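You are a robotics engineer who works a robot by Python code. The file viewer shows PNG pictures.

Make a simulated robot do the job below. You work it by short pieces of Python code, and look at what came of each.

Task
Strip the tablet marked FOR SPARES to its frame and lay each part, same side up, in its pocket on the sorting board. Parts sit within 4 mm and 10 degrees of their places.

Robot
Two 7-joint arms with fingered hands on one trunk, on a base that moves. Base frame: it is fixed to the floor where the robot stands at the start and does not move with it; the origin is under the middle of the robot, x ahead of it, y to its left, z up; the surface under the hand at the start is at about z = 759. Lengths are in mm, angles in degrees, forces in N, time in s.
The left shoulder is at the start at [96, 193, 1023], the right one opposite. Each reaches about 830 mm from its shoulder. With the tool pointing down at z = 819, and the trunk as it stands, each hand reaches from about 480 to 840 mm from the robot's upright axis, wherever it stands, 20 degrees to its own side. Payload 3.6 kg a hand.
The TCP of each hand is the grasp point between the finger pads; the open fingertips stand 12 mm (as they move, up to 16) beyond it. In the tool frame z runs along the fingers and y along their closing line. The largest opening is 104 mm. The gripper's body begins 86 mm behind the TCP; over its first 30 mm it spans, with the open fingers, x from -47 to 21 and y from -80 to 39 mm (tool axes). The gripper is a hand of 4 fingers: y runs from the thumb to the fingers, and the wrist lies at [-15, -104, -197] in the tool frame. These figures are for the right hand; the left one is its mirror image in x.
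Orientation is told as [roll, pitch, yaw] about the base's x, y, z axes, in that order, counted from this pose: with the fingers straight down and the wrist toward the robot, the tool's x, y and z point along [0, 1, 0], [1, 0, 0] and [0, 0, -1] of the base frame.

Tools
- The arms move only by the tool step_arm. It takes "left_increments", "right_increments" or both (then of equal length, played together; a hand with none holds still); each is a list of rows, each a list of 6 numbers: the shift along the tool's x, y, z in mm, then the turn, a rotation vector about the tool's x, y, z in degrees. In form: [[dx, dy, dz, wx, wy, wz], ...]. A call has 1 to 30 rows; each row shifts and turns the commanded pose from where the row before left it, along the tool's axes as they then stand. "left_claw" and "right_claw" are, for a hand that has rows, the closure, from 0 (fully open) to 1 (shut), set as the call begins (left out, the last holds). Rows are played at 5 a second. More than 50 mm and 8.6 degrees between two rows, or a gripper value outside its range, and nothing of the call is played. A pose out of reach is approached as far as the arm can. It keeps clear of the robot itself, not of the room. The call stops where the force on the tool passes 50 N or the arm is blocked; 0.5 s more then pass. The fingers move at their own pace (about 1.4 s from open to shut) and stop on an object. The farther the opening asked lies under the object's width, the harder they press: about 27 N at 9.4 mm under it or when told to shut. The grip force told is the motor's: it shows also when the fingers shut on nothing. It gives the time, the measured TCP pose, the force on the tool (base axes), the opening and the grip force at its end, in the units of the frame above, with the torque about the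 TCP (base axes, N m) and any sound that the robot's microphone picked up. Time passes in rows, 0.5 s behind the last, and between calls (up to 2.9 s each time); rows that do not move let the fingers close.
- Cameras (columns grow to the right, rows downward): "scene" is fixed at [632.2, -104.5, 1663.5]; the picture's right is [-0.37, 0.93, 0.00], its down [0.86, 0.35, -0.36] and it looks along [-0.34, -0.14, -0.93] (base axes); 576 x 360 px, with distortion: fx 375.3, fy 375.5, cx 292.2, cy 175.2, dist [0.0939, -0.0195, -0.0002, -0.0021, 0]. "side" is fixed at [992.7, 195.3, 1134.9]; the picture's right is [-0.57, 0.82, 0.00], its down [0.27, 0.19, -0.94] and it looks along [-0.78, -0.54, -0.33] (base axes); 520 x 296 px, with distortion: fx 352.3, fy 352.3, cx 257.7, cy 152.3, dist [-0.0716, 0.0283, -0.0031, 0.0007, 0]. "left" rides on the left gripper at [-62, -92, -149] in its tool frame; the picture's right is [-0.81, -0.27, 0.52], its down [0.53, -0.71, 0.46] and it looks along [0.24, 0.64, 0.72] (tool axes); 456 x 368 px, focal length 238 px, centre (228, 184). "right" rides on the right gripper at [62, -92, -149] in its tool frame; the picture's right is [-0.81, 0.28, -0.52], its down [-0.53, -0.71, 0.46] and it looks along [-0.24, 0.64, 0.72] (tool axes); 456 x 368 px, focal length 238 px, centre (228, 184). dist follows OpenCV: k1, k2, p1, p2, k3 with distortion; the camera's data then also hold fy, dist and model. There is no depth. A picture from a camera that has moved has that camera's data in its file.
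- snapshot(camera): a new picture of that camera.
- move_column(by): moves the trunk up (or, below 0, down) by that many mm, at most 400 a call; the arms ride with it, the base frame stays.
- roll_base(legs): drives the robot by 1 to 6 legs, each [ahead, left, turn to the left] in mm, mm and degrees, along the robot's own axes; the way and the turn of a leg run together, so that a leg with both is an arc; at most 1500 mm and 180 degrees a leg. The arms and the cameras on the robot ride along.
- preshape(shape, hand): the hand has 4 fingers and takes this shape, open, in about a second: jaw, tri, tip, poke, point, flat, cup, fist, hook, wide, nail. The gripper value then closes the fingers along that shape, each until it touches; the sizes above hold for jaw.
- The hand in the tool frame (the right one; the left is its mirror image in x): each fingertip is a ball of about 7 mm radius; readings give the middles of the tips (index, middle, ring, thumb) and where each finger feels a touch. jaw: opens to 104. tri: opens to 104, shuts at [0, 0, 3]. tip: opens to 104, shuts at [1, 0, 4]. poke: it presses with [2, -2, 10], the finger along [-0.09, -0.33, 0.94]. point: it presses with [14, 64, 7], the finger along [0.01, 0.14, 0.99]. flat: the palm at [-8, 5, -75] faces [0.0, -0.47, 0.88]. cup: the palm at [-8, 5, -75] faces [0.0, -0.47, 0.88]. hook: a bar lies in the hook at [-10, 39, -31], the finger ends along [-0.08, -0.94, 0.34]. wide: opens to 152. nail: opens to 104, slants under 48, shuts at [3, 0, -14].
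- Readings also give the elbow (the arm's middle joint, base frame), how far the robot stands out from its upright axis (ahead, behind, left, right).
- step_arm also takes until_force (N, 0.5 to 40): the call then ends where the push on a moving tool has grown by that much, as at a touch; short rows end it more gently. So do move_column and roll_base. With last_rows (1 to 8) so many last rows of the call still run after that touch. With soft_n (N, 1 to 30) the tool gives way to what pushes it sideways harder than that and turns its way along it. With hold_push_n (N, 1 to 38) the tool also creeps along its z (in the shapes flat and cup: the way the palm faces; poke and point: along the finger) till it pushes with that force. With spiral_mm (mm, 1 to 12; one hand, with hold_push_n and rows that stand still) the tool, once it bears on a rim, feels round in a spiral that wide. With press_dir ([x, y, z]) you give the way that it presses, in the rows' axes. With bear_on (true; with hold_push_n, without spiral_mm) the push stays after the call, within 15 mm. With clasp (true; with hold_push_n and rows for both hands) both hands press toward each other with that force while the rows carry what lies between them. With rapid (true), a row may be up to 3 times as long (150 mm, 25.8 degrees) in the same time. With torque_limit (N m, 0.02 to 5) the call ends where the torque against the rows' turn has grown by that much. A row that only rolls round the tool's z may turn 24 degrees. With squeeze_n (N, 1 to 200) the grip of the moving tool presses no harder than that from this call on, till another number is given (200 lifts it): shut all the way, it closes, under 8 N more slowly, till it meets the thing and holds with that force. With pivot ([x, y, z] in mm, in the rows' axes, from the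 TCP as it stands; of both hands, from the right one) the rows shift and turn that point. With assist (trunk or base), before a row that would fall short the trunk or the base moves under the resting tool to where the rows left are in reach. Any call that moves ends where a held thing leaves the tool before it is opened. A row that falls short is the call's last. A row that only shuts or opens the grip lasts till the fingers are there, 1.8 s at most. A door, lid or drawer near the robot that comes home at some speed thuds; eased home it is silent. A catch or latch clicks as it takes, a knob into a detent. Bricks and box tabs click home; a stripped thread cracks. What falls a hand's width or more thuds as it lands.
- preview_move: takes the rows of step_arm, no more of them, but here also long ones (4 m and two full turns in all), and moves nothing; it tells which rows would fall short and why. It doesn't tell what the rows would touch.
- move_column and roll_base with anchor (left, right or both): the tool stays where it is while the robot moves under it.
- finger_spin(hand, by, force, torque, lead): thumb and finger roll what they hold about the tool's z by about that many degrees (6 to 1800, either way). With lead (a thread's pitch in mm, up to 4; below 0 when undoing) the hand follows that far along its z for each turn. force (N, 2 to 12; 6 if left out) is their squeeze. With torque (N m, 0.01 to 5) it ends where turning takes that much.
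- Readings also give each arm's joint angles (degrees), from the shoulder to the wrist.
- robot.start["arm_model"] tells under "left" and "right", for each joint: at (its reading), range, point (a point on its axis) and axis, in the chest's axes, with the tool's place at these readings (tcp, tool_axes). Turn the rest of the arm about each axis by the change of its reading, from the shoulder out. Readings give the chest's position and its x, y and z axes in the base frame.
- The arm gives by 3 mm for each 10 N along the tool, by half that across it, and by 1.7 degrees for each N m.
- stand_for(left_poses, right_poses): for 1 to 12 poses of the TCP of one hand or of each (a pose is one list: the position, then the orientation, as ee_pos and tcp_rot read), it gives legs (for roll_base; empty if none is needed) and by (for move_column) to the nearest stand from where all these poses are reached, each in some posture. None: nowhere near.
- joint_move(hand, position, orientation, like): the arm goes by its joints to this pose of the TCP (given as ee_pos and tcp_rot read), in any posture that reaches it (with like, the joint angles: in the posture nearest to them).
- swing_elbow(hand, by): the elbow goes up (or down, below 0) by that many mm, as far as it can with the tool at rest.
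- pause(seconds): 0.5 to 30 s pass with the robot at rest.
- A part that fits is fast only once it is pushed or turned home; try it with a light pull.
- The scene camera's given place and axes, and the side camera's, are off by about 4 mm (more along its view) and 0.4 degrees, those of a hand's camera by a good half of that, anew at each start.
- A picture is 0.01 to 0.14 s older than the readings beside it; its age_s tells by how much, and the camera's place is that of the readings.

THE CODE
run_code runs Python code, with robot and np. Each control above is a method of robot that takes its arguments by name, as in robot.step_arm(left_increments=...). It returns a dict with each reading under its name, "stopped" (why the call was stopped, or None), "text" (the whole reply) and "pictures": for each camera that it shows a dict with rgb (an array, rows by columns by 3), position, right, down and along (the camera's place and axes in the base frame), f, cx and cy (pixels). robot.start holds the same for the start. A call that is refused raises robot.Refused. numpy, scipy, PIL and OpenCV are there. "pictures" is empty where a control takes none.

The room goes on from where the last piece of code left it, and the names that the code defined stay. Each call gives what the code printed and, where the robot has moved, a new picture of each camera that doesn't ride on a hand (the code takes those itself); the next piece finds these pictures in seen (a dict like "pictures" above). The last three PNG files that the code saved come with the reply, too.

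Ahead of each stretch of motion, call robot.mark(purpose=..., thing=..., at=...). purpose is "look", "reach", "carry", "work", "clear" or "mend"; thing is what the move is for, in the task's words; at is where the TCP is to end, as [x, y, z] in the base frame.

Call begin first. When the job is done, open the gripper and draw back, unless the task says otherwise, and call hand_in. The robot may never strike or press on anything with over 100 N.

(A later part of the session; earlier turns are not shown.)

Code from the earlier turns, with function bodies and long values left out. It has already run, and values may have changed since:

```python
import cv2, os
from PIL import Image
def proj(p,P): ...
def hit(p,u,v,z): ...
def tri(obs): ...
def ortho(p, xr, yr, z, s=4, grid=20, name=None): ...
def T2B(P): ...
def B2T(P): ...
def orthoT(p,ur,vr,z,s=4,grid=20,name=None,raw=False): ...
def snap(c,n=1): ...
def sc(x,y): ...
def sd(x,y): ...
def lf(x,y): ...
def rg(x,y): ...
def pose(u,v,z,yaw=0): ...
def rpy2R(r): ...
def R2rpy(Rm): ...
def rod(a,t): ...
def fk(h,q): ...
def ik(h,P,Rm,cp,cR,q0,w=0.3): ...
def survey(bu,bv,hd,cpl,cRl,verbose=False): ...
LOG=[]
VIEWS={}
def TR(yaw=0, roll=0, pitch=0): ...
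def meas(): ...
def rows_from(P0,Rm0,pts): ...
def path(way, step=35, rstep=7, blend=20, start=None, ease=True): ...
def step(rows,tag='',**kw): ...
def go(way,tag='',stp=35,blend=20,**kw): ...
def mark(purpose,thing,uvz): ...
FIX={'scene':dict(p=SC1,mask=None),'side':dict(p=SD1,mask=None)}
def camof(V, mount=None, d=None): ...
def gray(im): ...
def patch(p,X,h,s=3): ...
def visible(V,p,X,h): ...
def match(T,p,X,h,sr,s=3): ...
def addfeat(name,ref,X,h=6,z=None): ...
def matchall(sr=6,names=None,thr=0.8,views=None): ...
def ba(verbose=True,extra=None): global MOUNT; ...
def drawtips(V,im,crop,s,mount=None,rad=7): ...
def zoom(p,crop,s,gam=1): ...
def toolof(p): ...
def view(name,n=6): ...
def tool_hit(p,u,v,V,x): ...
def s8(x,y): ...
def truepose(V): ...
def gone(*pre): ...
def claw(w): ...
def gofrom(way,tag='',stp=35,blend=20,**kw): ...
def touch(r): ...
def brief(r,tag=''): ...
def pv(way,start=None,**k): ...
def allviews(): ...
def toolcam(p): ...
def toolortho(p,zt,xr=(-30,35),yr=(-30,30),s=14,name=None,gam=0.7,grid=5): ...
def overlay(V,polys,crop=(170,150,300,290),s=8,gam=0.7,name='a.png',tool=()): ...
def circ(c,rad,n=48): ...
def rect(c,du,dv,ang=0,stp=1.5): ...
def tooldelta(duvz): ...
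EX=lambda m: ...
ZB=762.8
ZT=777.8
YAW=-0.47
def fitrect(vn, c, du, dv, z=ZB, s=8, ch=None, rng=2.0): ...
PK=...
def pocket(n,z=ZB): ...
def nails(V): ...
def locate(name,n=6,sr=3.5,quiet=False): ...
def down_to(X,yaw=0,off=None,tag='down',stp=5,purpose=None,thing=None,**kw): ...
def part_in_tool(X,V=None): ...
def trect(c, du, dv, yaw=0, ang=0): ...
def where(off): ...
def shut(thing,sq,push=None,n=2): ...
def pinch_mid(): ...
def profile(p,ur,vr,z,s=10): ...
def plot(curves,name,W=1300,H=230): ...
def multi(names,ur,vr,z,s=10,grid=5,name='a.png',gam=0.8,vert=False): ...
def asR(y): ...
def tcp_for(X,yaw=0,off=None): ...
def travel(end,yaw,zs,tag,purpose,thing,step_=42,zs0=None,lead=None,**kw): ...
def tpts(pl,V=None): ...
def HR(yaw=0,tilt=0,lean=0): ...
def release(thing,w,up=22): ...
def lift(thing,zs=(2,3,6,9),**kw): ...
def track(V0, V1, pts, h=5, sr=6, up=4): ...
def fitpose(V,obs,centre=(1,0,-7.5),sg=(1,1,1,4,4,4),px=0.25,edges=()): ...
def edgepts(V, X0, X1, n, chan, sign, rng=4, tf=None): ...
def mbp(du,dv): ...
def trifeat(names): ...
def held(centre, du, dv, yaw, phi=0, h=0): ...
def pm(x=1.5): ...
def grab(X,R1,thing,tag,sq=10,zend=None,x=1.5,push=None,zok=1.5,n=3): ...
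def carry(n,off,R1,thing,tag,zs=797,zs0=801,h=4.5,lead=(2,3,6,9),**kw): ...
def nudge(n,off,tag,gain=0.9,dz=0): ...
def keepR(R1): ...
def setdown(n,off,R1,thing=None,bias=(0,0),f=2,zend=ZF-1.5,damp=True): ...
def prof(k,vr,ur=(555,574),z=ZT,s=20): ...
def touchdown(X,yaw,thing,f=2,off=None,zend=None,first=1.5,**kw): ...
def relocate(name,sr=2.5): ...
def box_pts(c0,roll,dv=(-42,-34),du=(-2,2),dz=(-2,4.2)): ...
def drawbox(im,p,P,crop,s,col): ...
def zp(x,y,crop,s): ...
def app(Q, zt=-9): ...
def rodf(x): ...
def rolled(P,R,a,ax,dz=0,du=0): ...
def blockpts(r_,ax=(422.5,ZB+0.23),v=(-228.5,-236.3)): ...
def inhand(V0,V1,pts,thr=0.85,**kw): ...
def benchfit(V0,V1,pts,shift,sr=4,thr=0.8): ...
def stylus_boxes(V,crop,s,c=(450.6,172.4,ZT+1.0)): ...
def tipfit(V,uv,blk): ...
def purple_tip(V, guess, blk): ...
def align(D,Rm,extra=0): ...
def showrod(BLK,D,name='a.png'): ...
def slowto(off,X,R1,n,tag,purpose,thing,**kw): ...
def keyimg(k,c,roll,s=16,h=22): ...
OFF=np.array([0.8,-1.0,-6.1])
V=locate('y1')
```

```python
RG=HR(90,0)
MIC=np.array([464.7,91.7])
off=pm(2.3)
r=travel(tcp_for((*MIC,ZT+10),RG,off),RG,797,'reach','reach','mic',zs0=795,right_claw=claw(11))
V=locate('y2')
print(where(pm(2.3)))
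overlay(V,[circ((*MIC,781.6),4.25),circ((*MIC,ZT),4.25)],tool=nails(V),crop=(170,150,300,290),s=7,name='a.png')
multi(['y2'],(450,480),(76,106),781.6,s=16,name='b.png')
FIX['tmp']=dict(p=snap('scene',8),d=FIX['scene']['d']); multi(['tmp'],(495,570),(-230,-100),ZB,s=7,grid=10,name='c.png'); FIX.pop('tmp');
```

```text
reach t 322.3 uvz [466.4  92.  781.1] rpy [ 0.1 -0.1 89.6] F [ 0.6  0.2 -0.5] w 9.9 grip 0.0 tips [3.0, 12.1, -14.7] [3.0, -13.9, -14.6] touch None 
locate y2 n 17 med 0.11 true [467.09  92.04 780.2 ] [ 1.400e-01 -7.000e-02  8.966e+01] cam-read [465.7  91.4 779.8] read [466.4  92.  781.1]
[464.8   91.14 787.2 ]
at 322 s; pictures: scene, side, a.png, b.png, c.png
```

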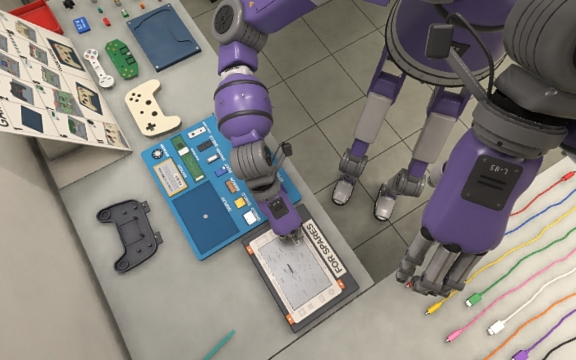

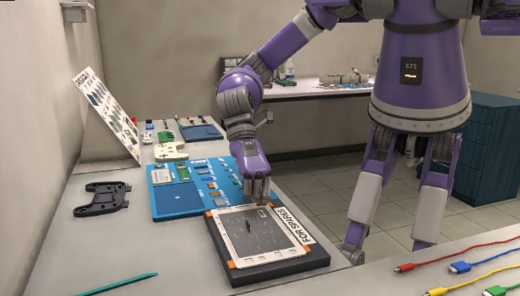

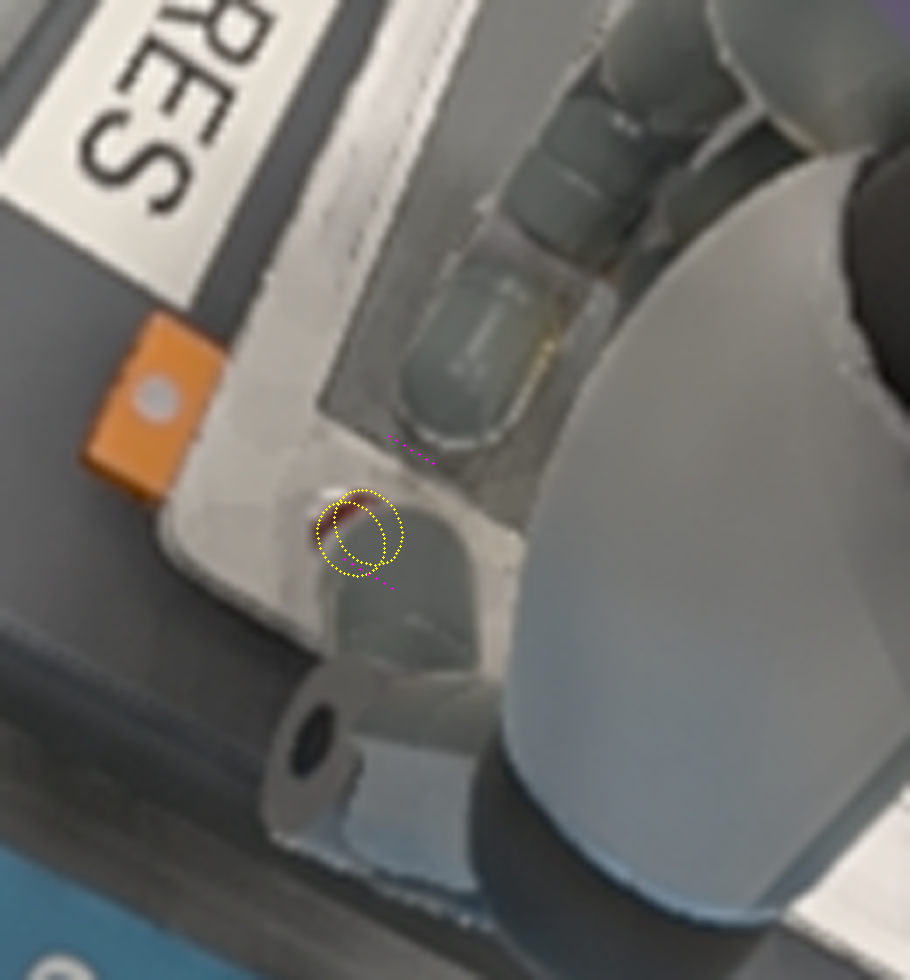

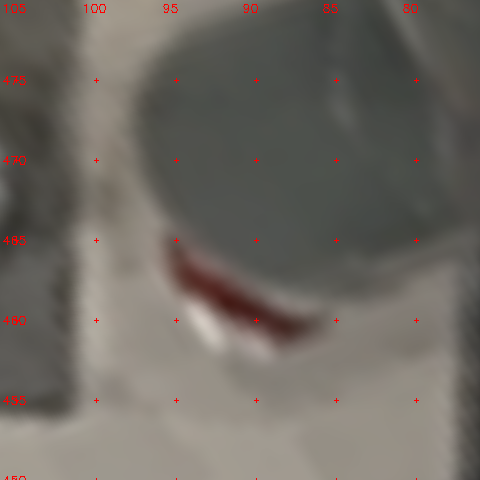

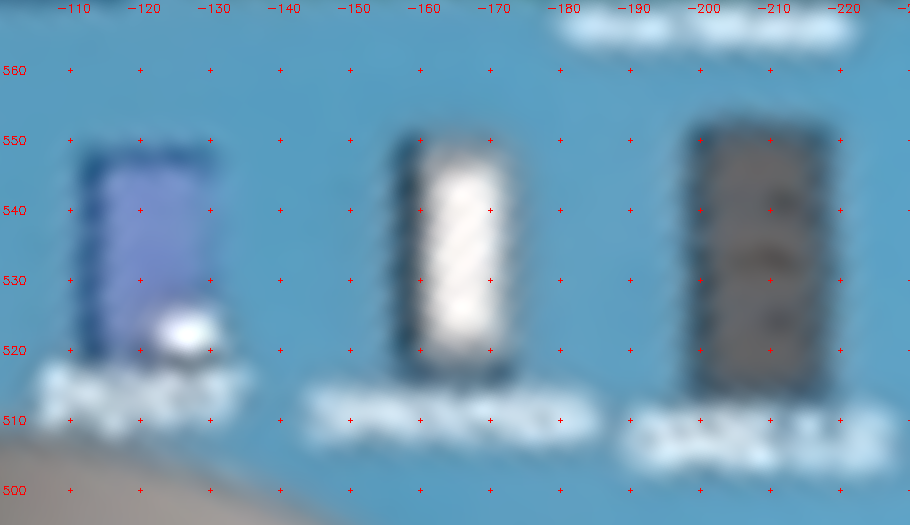

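```python
gone('mic','d_mic')
r,V=grab((*MIC,ZT),RG,'mic','y3',sq=9,x=2.3)
overlay(V,[circ((*MIC,781.6),4.25),circ((*MIC,ZT),4.25)],tool=nails(V),crop=(190,170,280,260),s=10,name='a.png')
```

```text
touch t 324.7 uvz [467.2  93.7 771.5] rpy [ 0.1 -0.2 89.6] F [ 0.5 -0.3  1.5] w 10.4 grip 0.1 tips [3.0, 12.1, -14.7] [3.0, -13.9, -14.6] touch [[6.2, 15.0, -6.0], None, None, None] STOP stopped in row 9 (right hand): the force on the tool changed by as much as was asked; the commanded pose now l
locate y3a n 17 med 0.13 true [466.53  93.3  770.16] [ 0.11 -0.19 89.71] cam-read [466.3  93.2 769.9] read [467.2  93.7 771.5]
pinch at [464.24  92.39 777.16]
touches [array([460.41, 108.31, 776.22])]
shut t 326.2 uvz [467.5  93.9 771.8] rpy [ 0.1 -0.2 89.6] F [1.6 0.  2.3] w 3.3 grip 9.3 tips [5.2, 7.5, -12.6] [2.9, -10.9, -14.7] touch [[2.5, 4.2, -7.9], None, None, [2.2, -6.1, -8.2]] 
    {'left_mean force': [-0.18, -0.09, -0.12], 'right_mean force': [0.3, -0.09, 1.83]}
locate y3b n 16 med 0.14 true [466.72  93.51 770.45] [ 0.12 -0.2  89.68] cam-read [466.6  93.4 770.2] read [467.5  93.9 771.8]
touches [array([464.26,  97.7 , 778.37]), array([464.5 ,  87.39, 778.64])]
at 326 s; pictures: scene, side, a.png
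```

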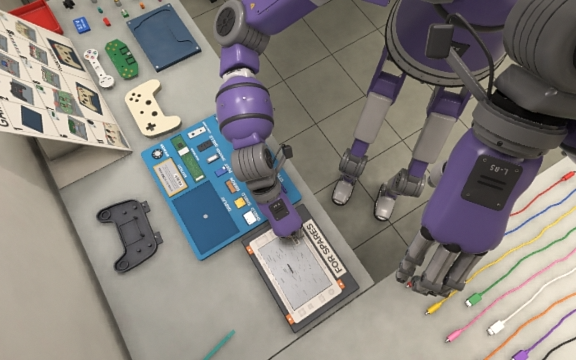

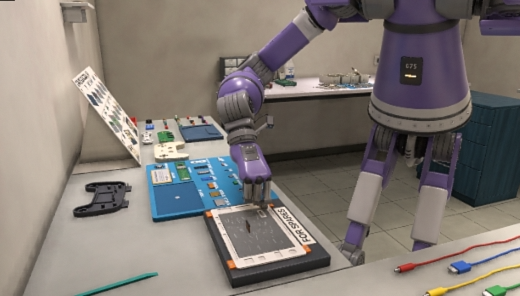

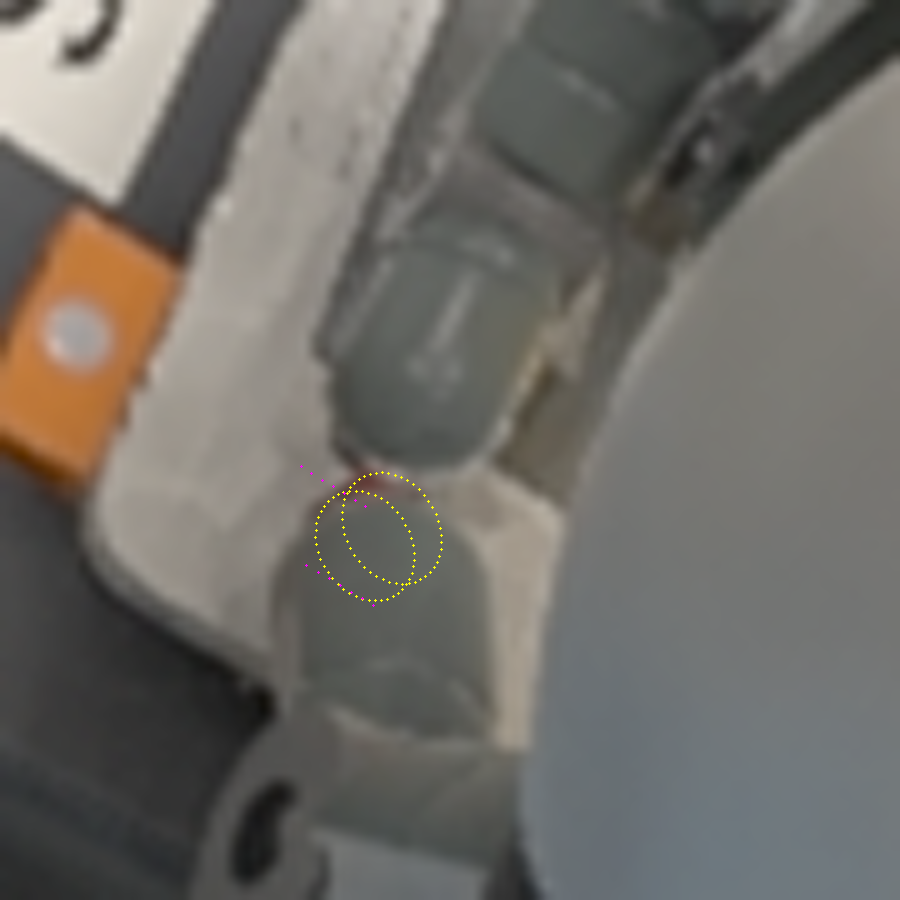

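```python
OFF=np.array([2.3,-1.0,-6.2]); print(part_in_tool((*MIC,776.6)))
V0=V
r,V=carry('mic',OFF,RG,'mic','y4',zs=795,zs0=795)
print(touch(r))
overlay(V,[circ((*PK['mic'][:2],ZB),5.5)],tool=[circ((OFF[0],OFF[1],-11.2),4.25),circ(OFF,4.25)],crop=(190,170,280,260),s=10,name='a.png')
```

```text
[ 2.02144878 -1.80089944 -6.14810098]
carry t 329.4 uvz [ 470.9 -160.4  761.8] rpy [ 0.1  0.2 89.6] F [ 0.1 -0.1 -0.9] w 3.2 grip 9.4 tips [5.2, 7.5, -12.6] [2.9, -10.9, -14.7] touch [[3.0, 2.9, -8.6], None, None, [1.4, -6.3, -8.3]] 
locate y4 n 18 med 0.12 true [ 470.37 -159.43  761.89] [6.000e-02 1.200e-01 8.967e+01] cam-read [ 471.6 -159.4  762.2] read [ 470.9 -160.4  761.8]
[ 468.07 -160.41  768.09] (469.0, -160.4, 11, 11)
[[3.0, 2.9, -8.6], None, None, [1.4, -6.3, -8.3]]
at 329 s; pictures: scene, side, a.png
```

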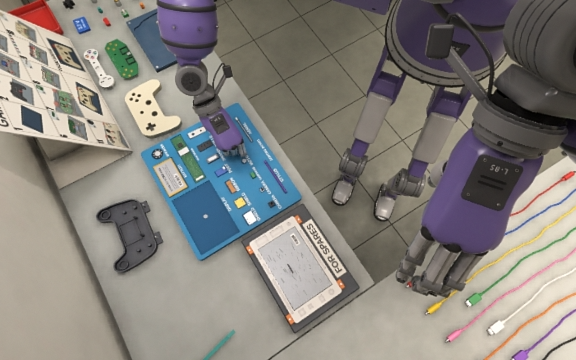

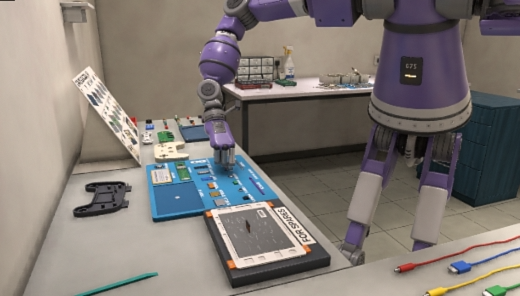

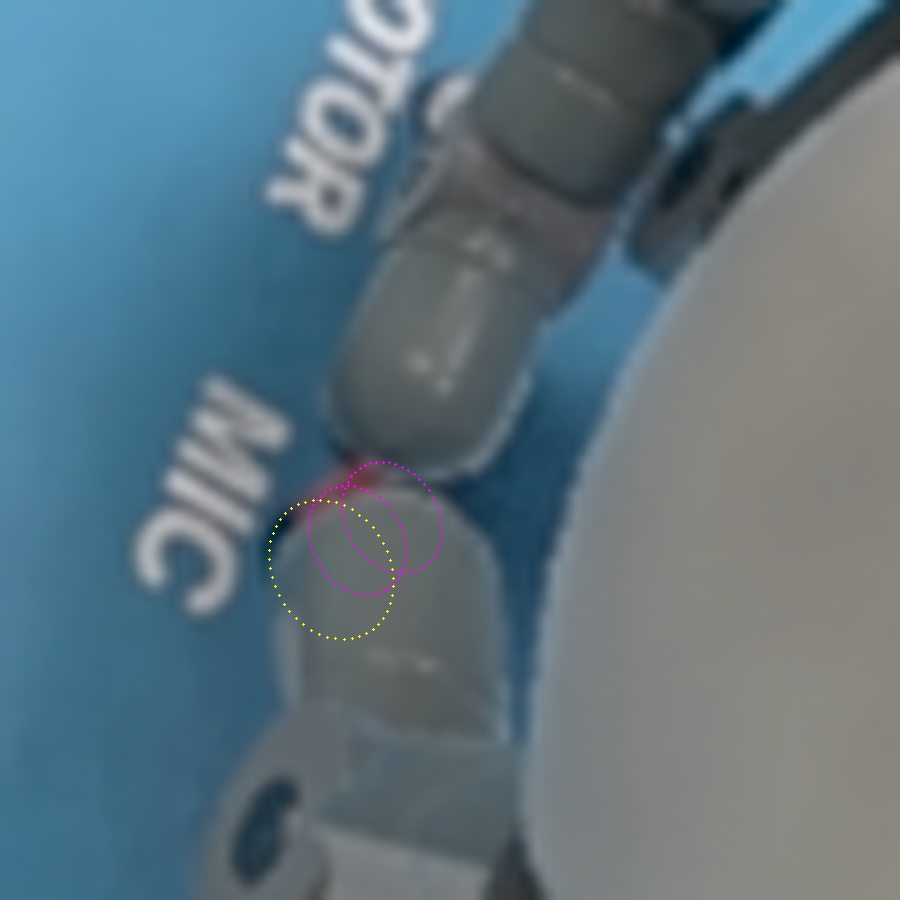

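```python
crop=(208,205,240,235)
ims=[]
for W in (V0,V):
    im=overlay(W,[],tool=[circ((OFF[0],OFF[1],-11.2),4.25),circ(OFF,4.25)],crop=crop,s=22,name=None,gam=0.6); ims.append(im)
Image.fromarray(np.hstack(ims)).save('a.png')
ims=[]
for W in (V0,V):
    a=W['p']['rgb'].astype(float); red=np.clip((a[...,0]-(a[...,1]+a[...,2])/2)*5+100,0,255).astype(np.uint8)
    W2=dict(W); W2['p']=dict(W['p']); W2['p']['rgb']=np.dstack([red]*3)
    ims.append(overlay(W2,[],tool=[circ((OFF[0],OFF[1],-11.2),4.25),circ(OFF,4.25)],crop=crop,s=22,name=None,gam=1))
Image.fromarray(np.hstack(ims)).save('b.png')
```

```text
at 329 s; pictures: a.png, b.png
```

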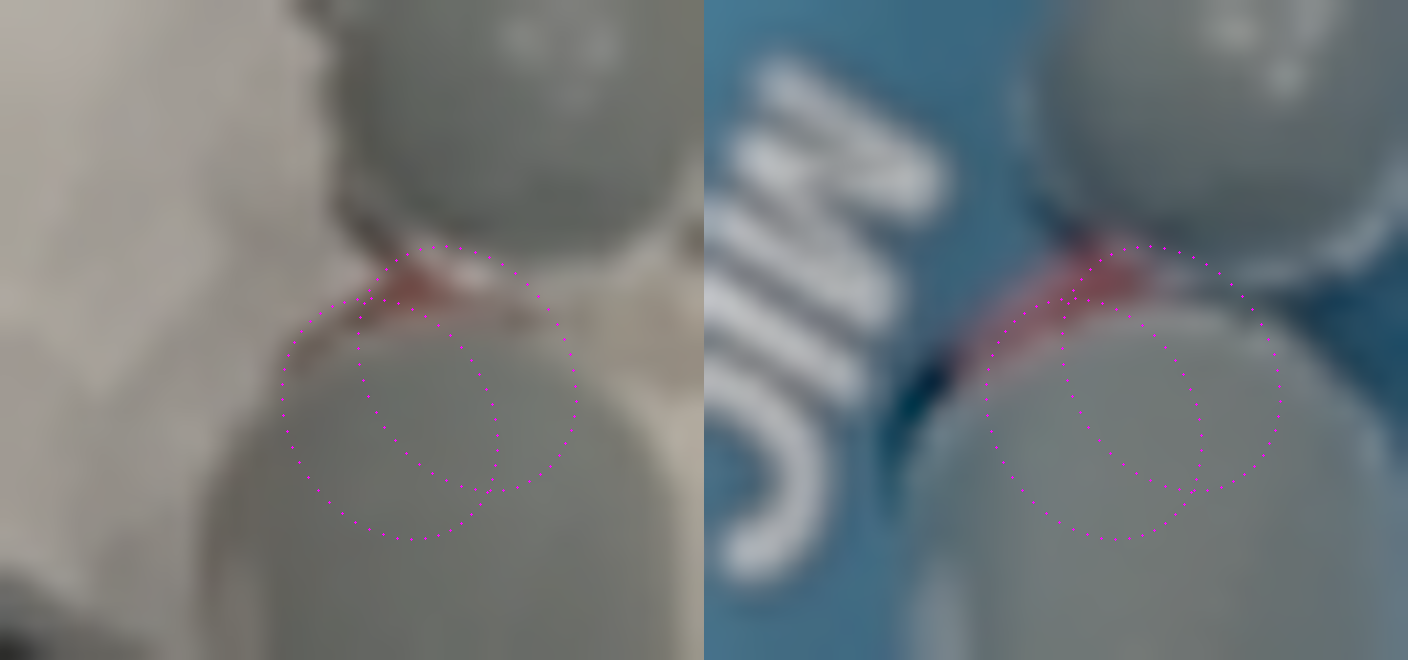

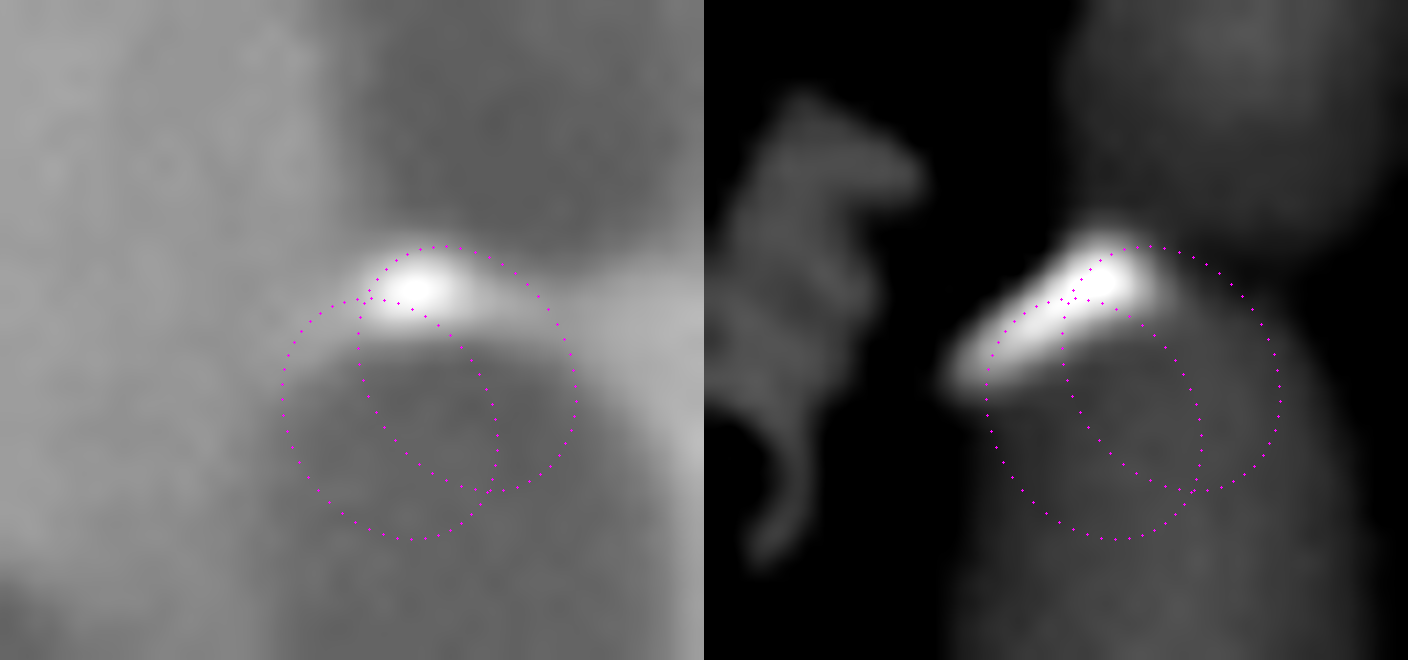

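```python
OFF=np.array([2.9,-1.2,-6.2])
r=setdown('mic',OFF,RG,'mic')
V=locate('y5'); V['skip']=True
print(where(OFF),PK['mic'],[where(t) for t in touch(r) if t])
overlay(V,[circ((*PK['mic'][:2],ZB),5.5)],tool=[circ((OFF[0],OFF[1],-11.2),4.25),circ(OFF,4.25)],crop=(195,190,255,250),s=14,name='a.png',gam=0.6)
```

```text
set t 331.6 uvz [ 471.7 -158.7  755.4] rpy [ 0.1  0.2 89.6] F [-0.   1.1  1.6] w 3.0 grip 9.2 tips [5.2, 7.5, -12.6] [3.7, -10.9, -15.9] touch [[2.8, 3.2, -8.2], None, None, [2.9, -5.9, -8.7]] STOP stopped in row 8 (right hand): the force on the tool changed by as much as was asked; the commanded pose now l
locate y5 n 20 med 0.14 true [ 472.03 -158.99  755.16] [ 0.09  0.26 89.67] cam-read [ 471.9 -159.1  755.2] read [ 471.7 -158.7  755.4]
[ 469.13 -160.15  761.37] (469.0, -160.4, 11, 11) [array([ 469.26, -155.74,  763.35]), array([ 469.11, -164.84,  763.9 ])]
at 332 s; pictures: scene, side, a.png
```

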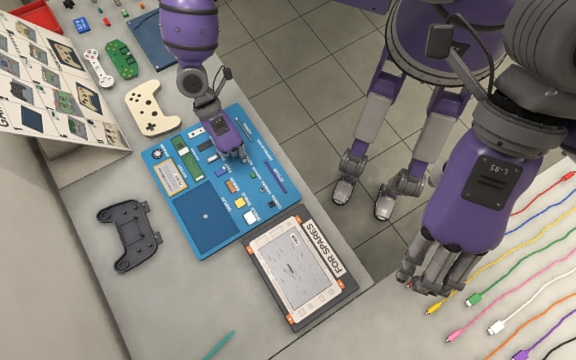

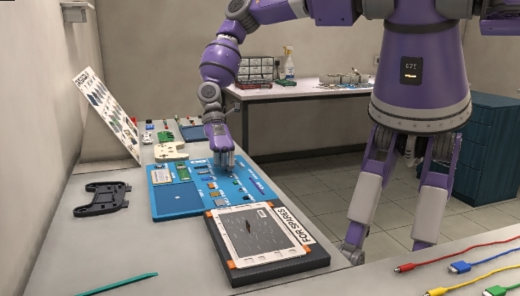

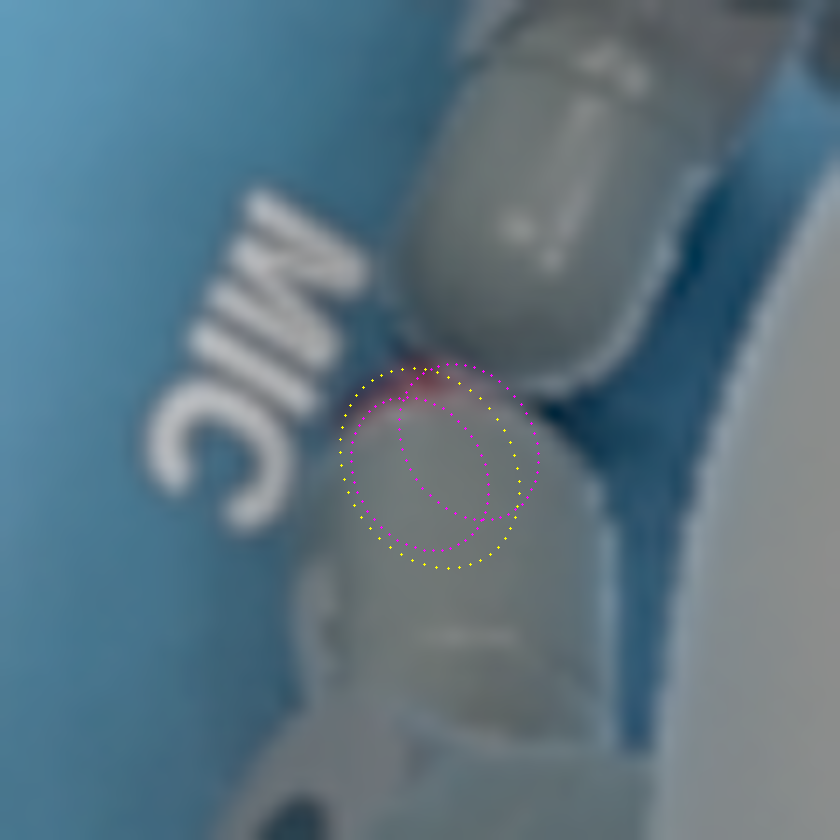

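```python
r=release('mic',10,up=24)
V=locate('y6')
overlay(V,[circ((*PK['mic'][:2],ZB),5.5)],crop=(100,110,340,330),s=4,name='a.png')
multi(['y6'],(450,490),(-180,-140),ZB,s=14,name='b.png')
```

```text
release t 333.3 uvz [ 472.6 -158.4  779.1] rpy [ 0.1  0.3 89.6] F [ 0.3  0.1 -0.3] w 10.5 grip 0.1 tips [3.1, 12.0, -12.5] [1.8, -12.9, -15.0] touch None 
locate y6 n 25 med 0.13 true [ 472.2  -158.74  780.39] [5.000e-02 3.400e-01 8.966e+01] cam-read [ 470.5 -159.5  780.6] read [ 472.6 -158.4  779.1]
at 333 s; pictures: scene, side, a.png, b.png
```

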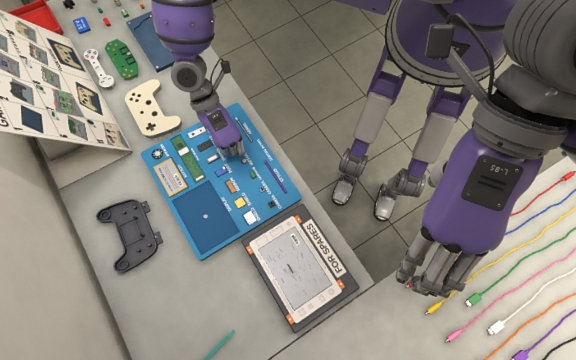

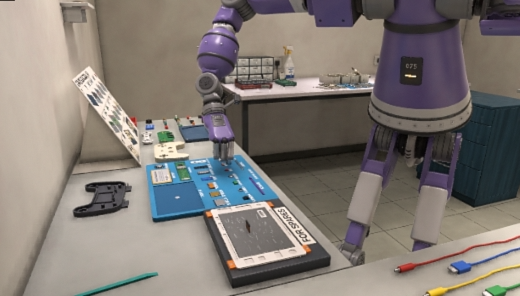

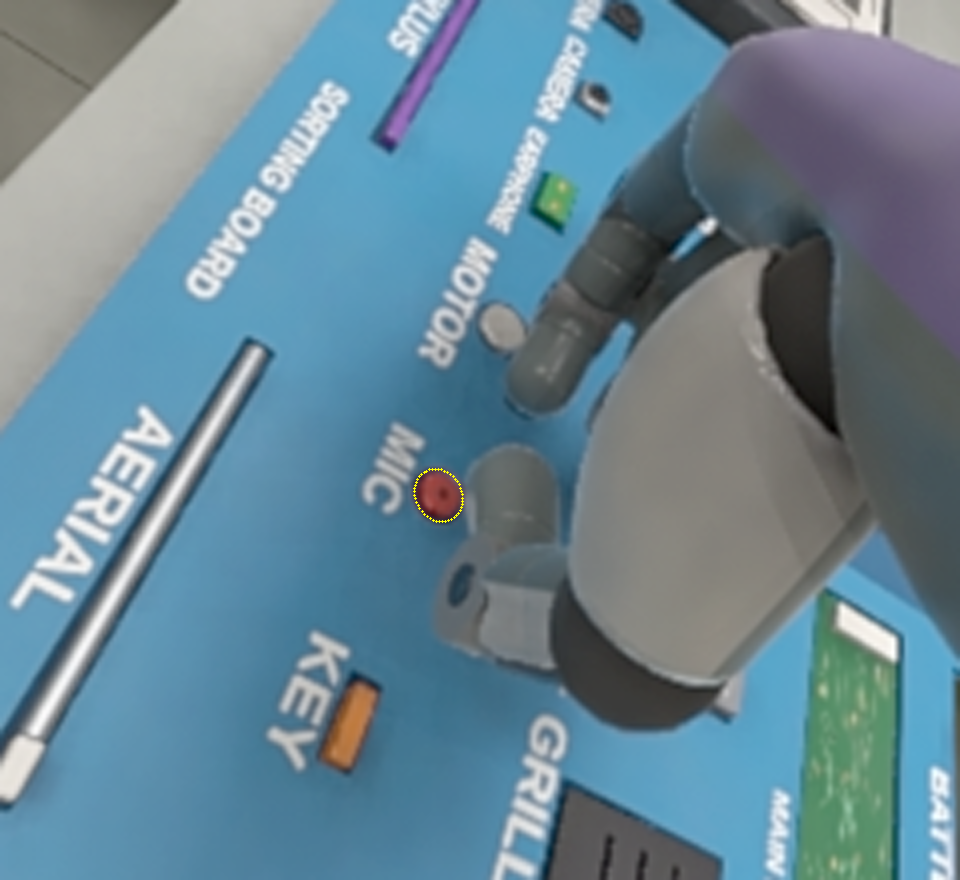

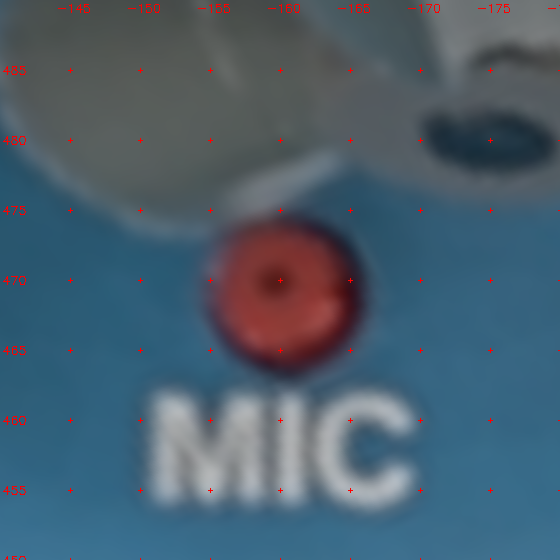

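```python
TABc=np.array([518.6,181.6,785])
cand=[]
for k,W in VIEWS.items():
    p=camof(W); uv=proj(p,T2B([TABc]))[0]; d=np.linalg.norm(p['position']-T2B(TABc))
    if 15<uv[0]<440 and 15<uv[1]<355 and (T2B(TABc)-p['position'])@p['along']>0: cand.append((d,k,uv,B2T(p['position'])))
cand.sort(key=lambda c:c[0])
tiles=[]
for d,k,uv,pos in cand[:60]:
    W=VIEWS[k]; h=int(round(22*238/d))+4
    x,y=int(uv[0]),int(uv[1]); a=W['p']['rgb']; a=cv2.copyMakeBorder(a,60,60,60,60,cv2.BORDER_CONSTANT)
    t=cv2.resize(a[y+60-h:y+60+h,x+60-h:x+60+h],(190,190),interpolation=cv2.INTER_CUBIC).astype(np.uint8).copy()
    cv2.putText(t,k,(3,14),0,0.5,(255,255,0),1); tiles.append(t)
while len(tiles)%10: tiles.append(np.zeros_like(tiles[0]))
Image.fromarray(np.vstack([np.hstack(tiles[i:i+10]) for i in range(0,len(tiles),10)])).save('a.png')
print([(k,np.round(pos).tolist()) for d,k,uv,pos in cand[:60]])
```

```text
[('c2a', [489.0, 179.0, 919.0]), ('c2b', [490.0, 179.0, 919.0]), ('o2', [470.0, 180.0, 921.0]), ('o3', [470.0, 180.0, 921.0]), ('k2b', [470.0, 211.0, 920.0]), ('k3', [470.0, 211.0, 920.0]), ('k2', [468.0, 211.0, 921.0]), ('r7', [449.0, 166.0, 921.0]), ('r6', [448.0, 166.0, 921.0]), ('o1', [473.0, 180.0, 932.0]), ('r3', [450.0, 163.0, 923.0]), ('r2', [449.0, 164.0, 923.0]), ('r5', [449.0, 163.0, 923.0]), ('k1', [469.0, 209.0, 932.0]), ('r1', [451.0, 164.0, 932.0]), ('r4', [449.0, 163.0, 933.0]), ('g2', [482.0, 88.0, 921.0]), ('r8', [448.0, 165.0, 940.0]), ('a3', [470.0, 279.0, 920.0]), ('a2', [470.0, 279.0, 920.0]), ('i2', [472.0, 281.0, 920.0]), ('i9', [484.0, 272.0, 930.0]), ('i8', [483.0, 272.0, 930.0]), ('i7', [483.0, 272.0, 930.0]), ('i3', [472.0, 281.0, 921.0]), ('g7', [451.0, 284.0, 910.0]), ('g6', [451.0, 284.0, 911.0]), ('g1', [483.0, 95.0, 934.0]), ('g5', [445.0, 284.0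, 907.0]), ('i5', [502.0, 273.0, 937.0]), ('g4', [445.0, 283.0, 913.0]), ('i6', [482.0, 272.0, 935.0]), ('i1', [474.0, 281.0, 928.0]), ('a1', [469.0, 278.0, 930.0]), ('h2', [447.0, 283.0, 922.0]), ('h3', [448.0, 282.0, 923.0]), ('i4', [500.0, 273.0, 944.0]), ('m3', [479.0, 61.0, 920.0]), ('m2', [479.0, 61.0, 920.0]), ('j1', [482.0, 271.0, 946.0]), ('g3', [445.0, 284.0, 924.0]), ('a4', [470.0, 279.0, 939.0]), ('b2', [396.0, 228.0, 923.0]), ('b3', [395.0, 227.0, 923.0]), ('b4', [395.0, 227.0, 923.0]), ('h1', [449.0, 282.0, 932.0]), ('m1', [481.0, 62.0, 930.0]), ('g8', [450.0, 287.0, 930.0]), ('m4', [481.0, 61.0, 943.0]), ('b1', [396.0, 226.0, 943.0]), ('b5', [396.0, 228.0, 953.0]), ('s3', [390.0, 291.0, 921.0]), ('s2', [390.0, 292.0, 920.0]), ('s1', [392.0, 293.0, 928.0]), ('p2a', [480.0, -1.0, 920.0]), ('p2b', [480.0, -1.0, 920.0]), ('f2b', [401.0, 332.0, 920.0]), ('f2a', [401.0, 332.0, 920.0]), ('p1', [480.0, -0.0, 932.0]), ('s4', [390.0, 293.0, 953.0])]
at 333 s; pictures: a.png
```

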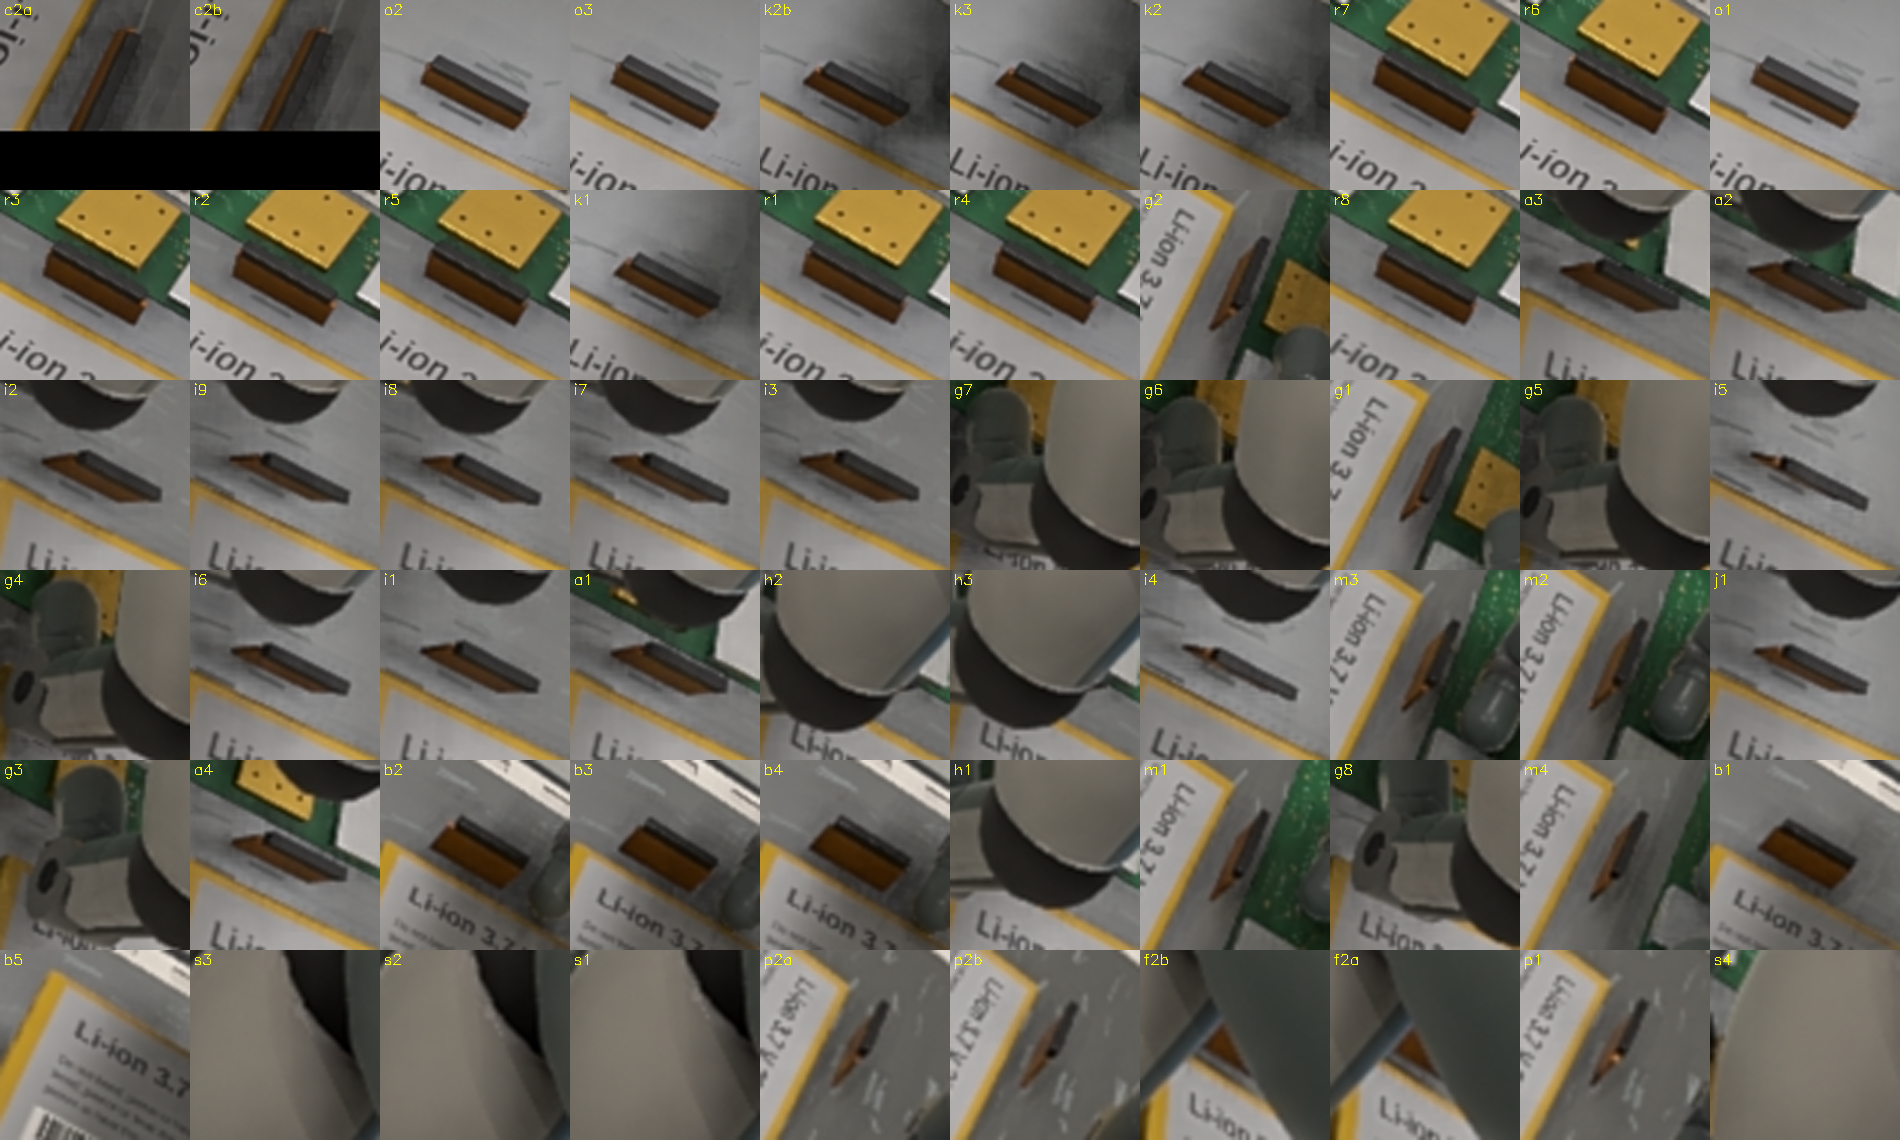

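```python
def boxov(names,boxes,c,half=20,size=450,cols=4,name='a.png',gam=0.55):
    tiles=[]
    for k in names:
        W=VIEWS[k]; p=camof(W); uv=proj(p,T2B([c]))[0]; d=np.linalg.norm(p['position']-T2B(c)); h=int(round(half*238/d))+2
        x,y=int(uv[0]),int(uv[1]); a=cv2.copyMakeBorder(W['p']['rgb'].astype(np.float32),90,90,90,90,cv2.BORDER_CONSTANT)
        t=cv2.resize(a[y+90-h:y+90+h,x+90-h:x+90+h],(size,size),interpolation=cv2.INTER_CUBIC); t=(255*(np.clip(t,0,255)/255)**gam).astype(np.uint8).copy(); s=size/(2*h)
        for (u0,u1,v0,v1,z0,z1),col in boxes:
            cs=np.array([[u,v,z] for u in (u0,u1) for v in (v0,v1) for z in (z0,z1)])
            q=(proj(p,T2B(cs))+.5-[x-h,y-h])*s-.5
            for i in range(8):
                for b in (1,2,4):
                    if not i&b:
                        for f in np.linspace(0,1,max(2,int(np.linalg.norm(q[i]-q[i|b])/9))): cv2.circle(t,tuple(np.round(q[i]*(1-f)+q[i|b]*f).astype(int).tolist()),1,col,-1)
        cv2.putText(t,k,(3,14),0,0.5,(255,255,0),1); tiles.append(t)
    while len(tiles)%cols: tiles.append(np.zeros_like(tiles[0]))
    Image.fromarray(np.vstack([np.hstack(tiles[i:i+cols]) for i in range(0,len(tiles),cols)])).save(name)
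boxov(['o2','k3','r7','i2','b2','m2','g2','p2a'],[((517.6,519.6,170.2,193,778.3,790),(0,255,255)),((517,520.3,170.7,192.5,790,793),(255,0,255))],TABc)
```

```text
at 333 s; pictures: a.png
```

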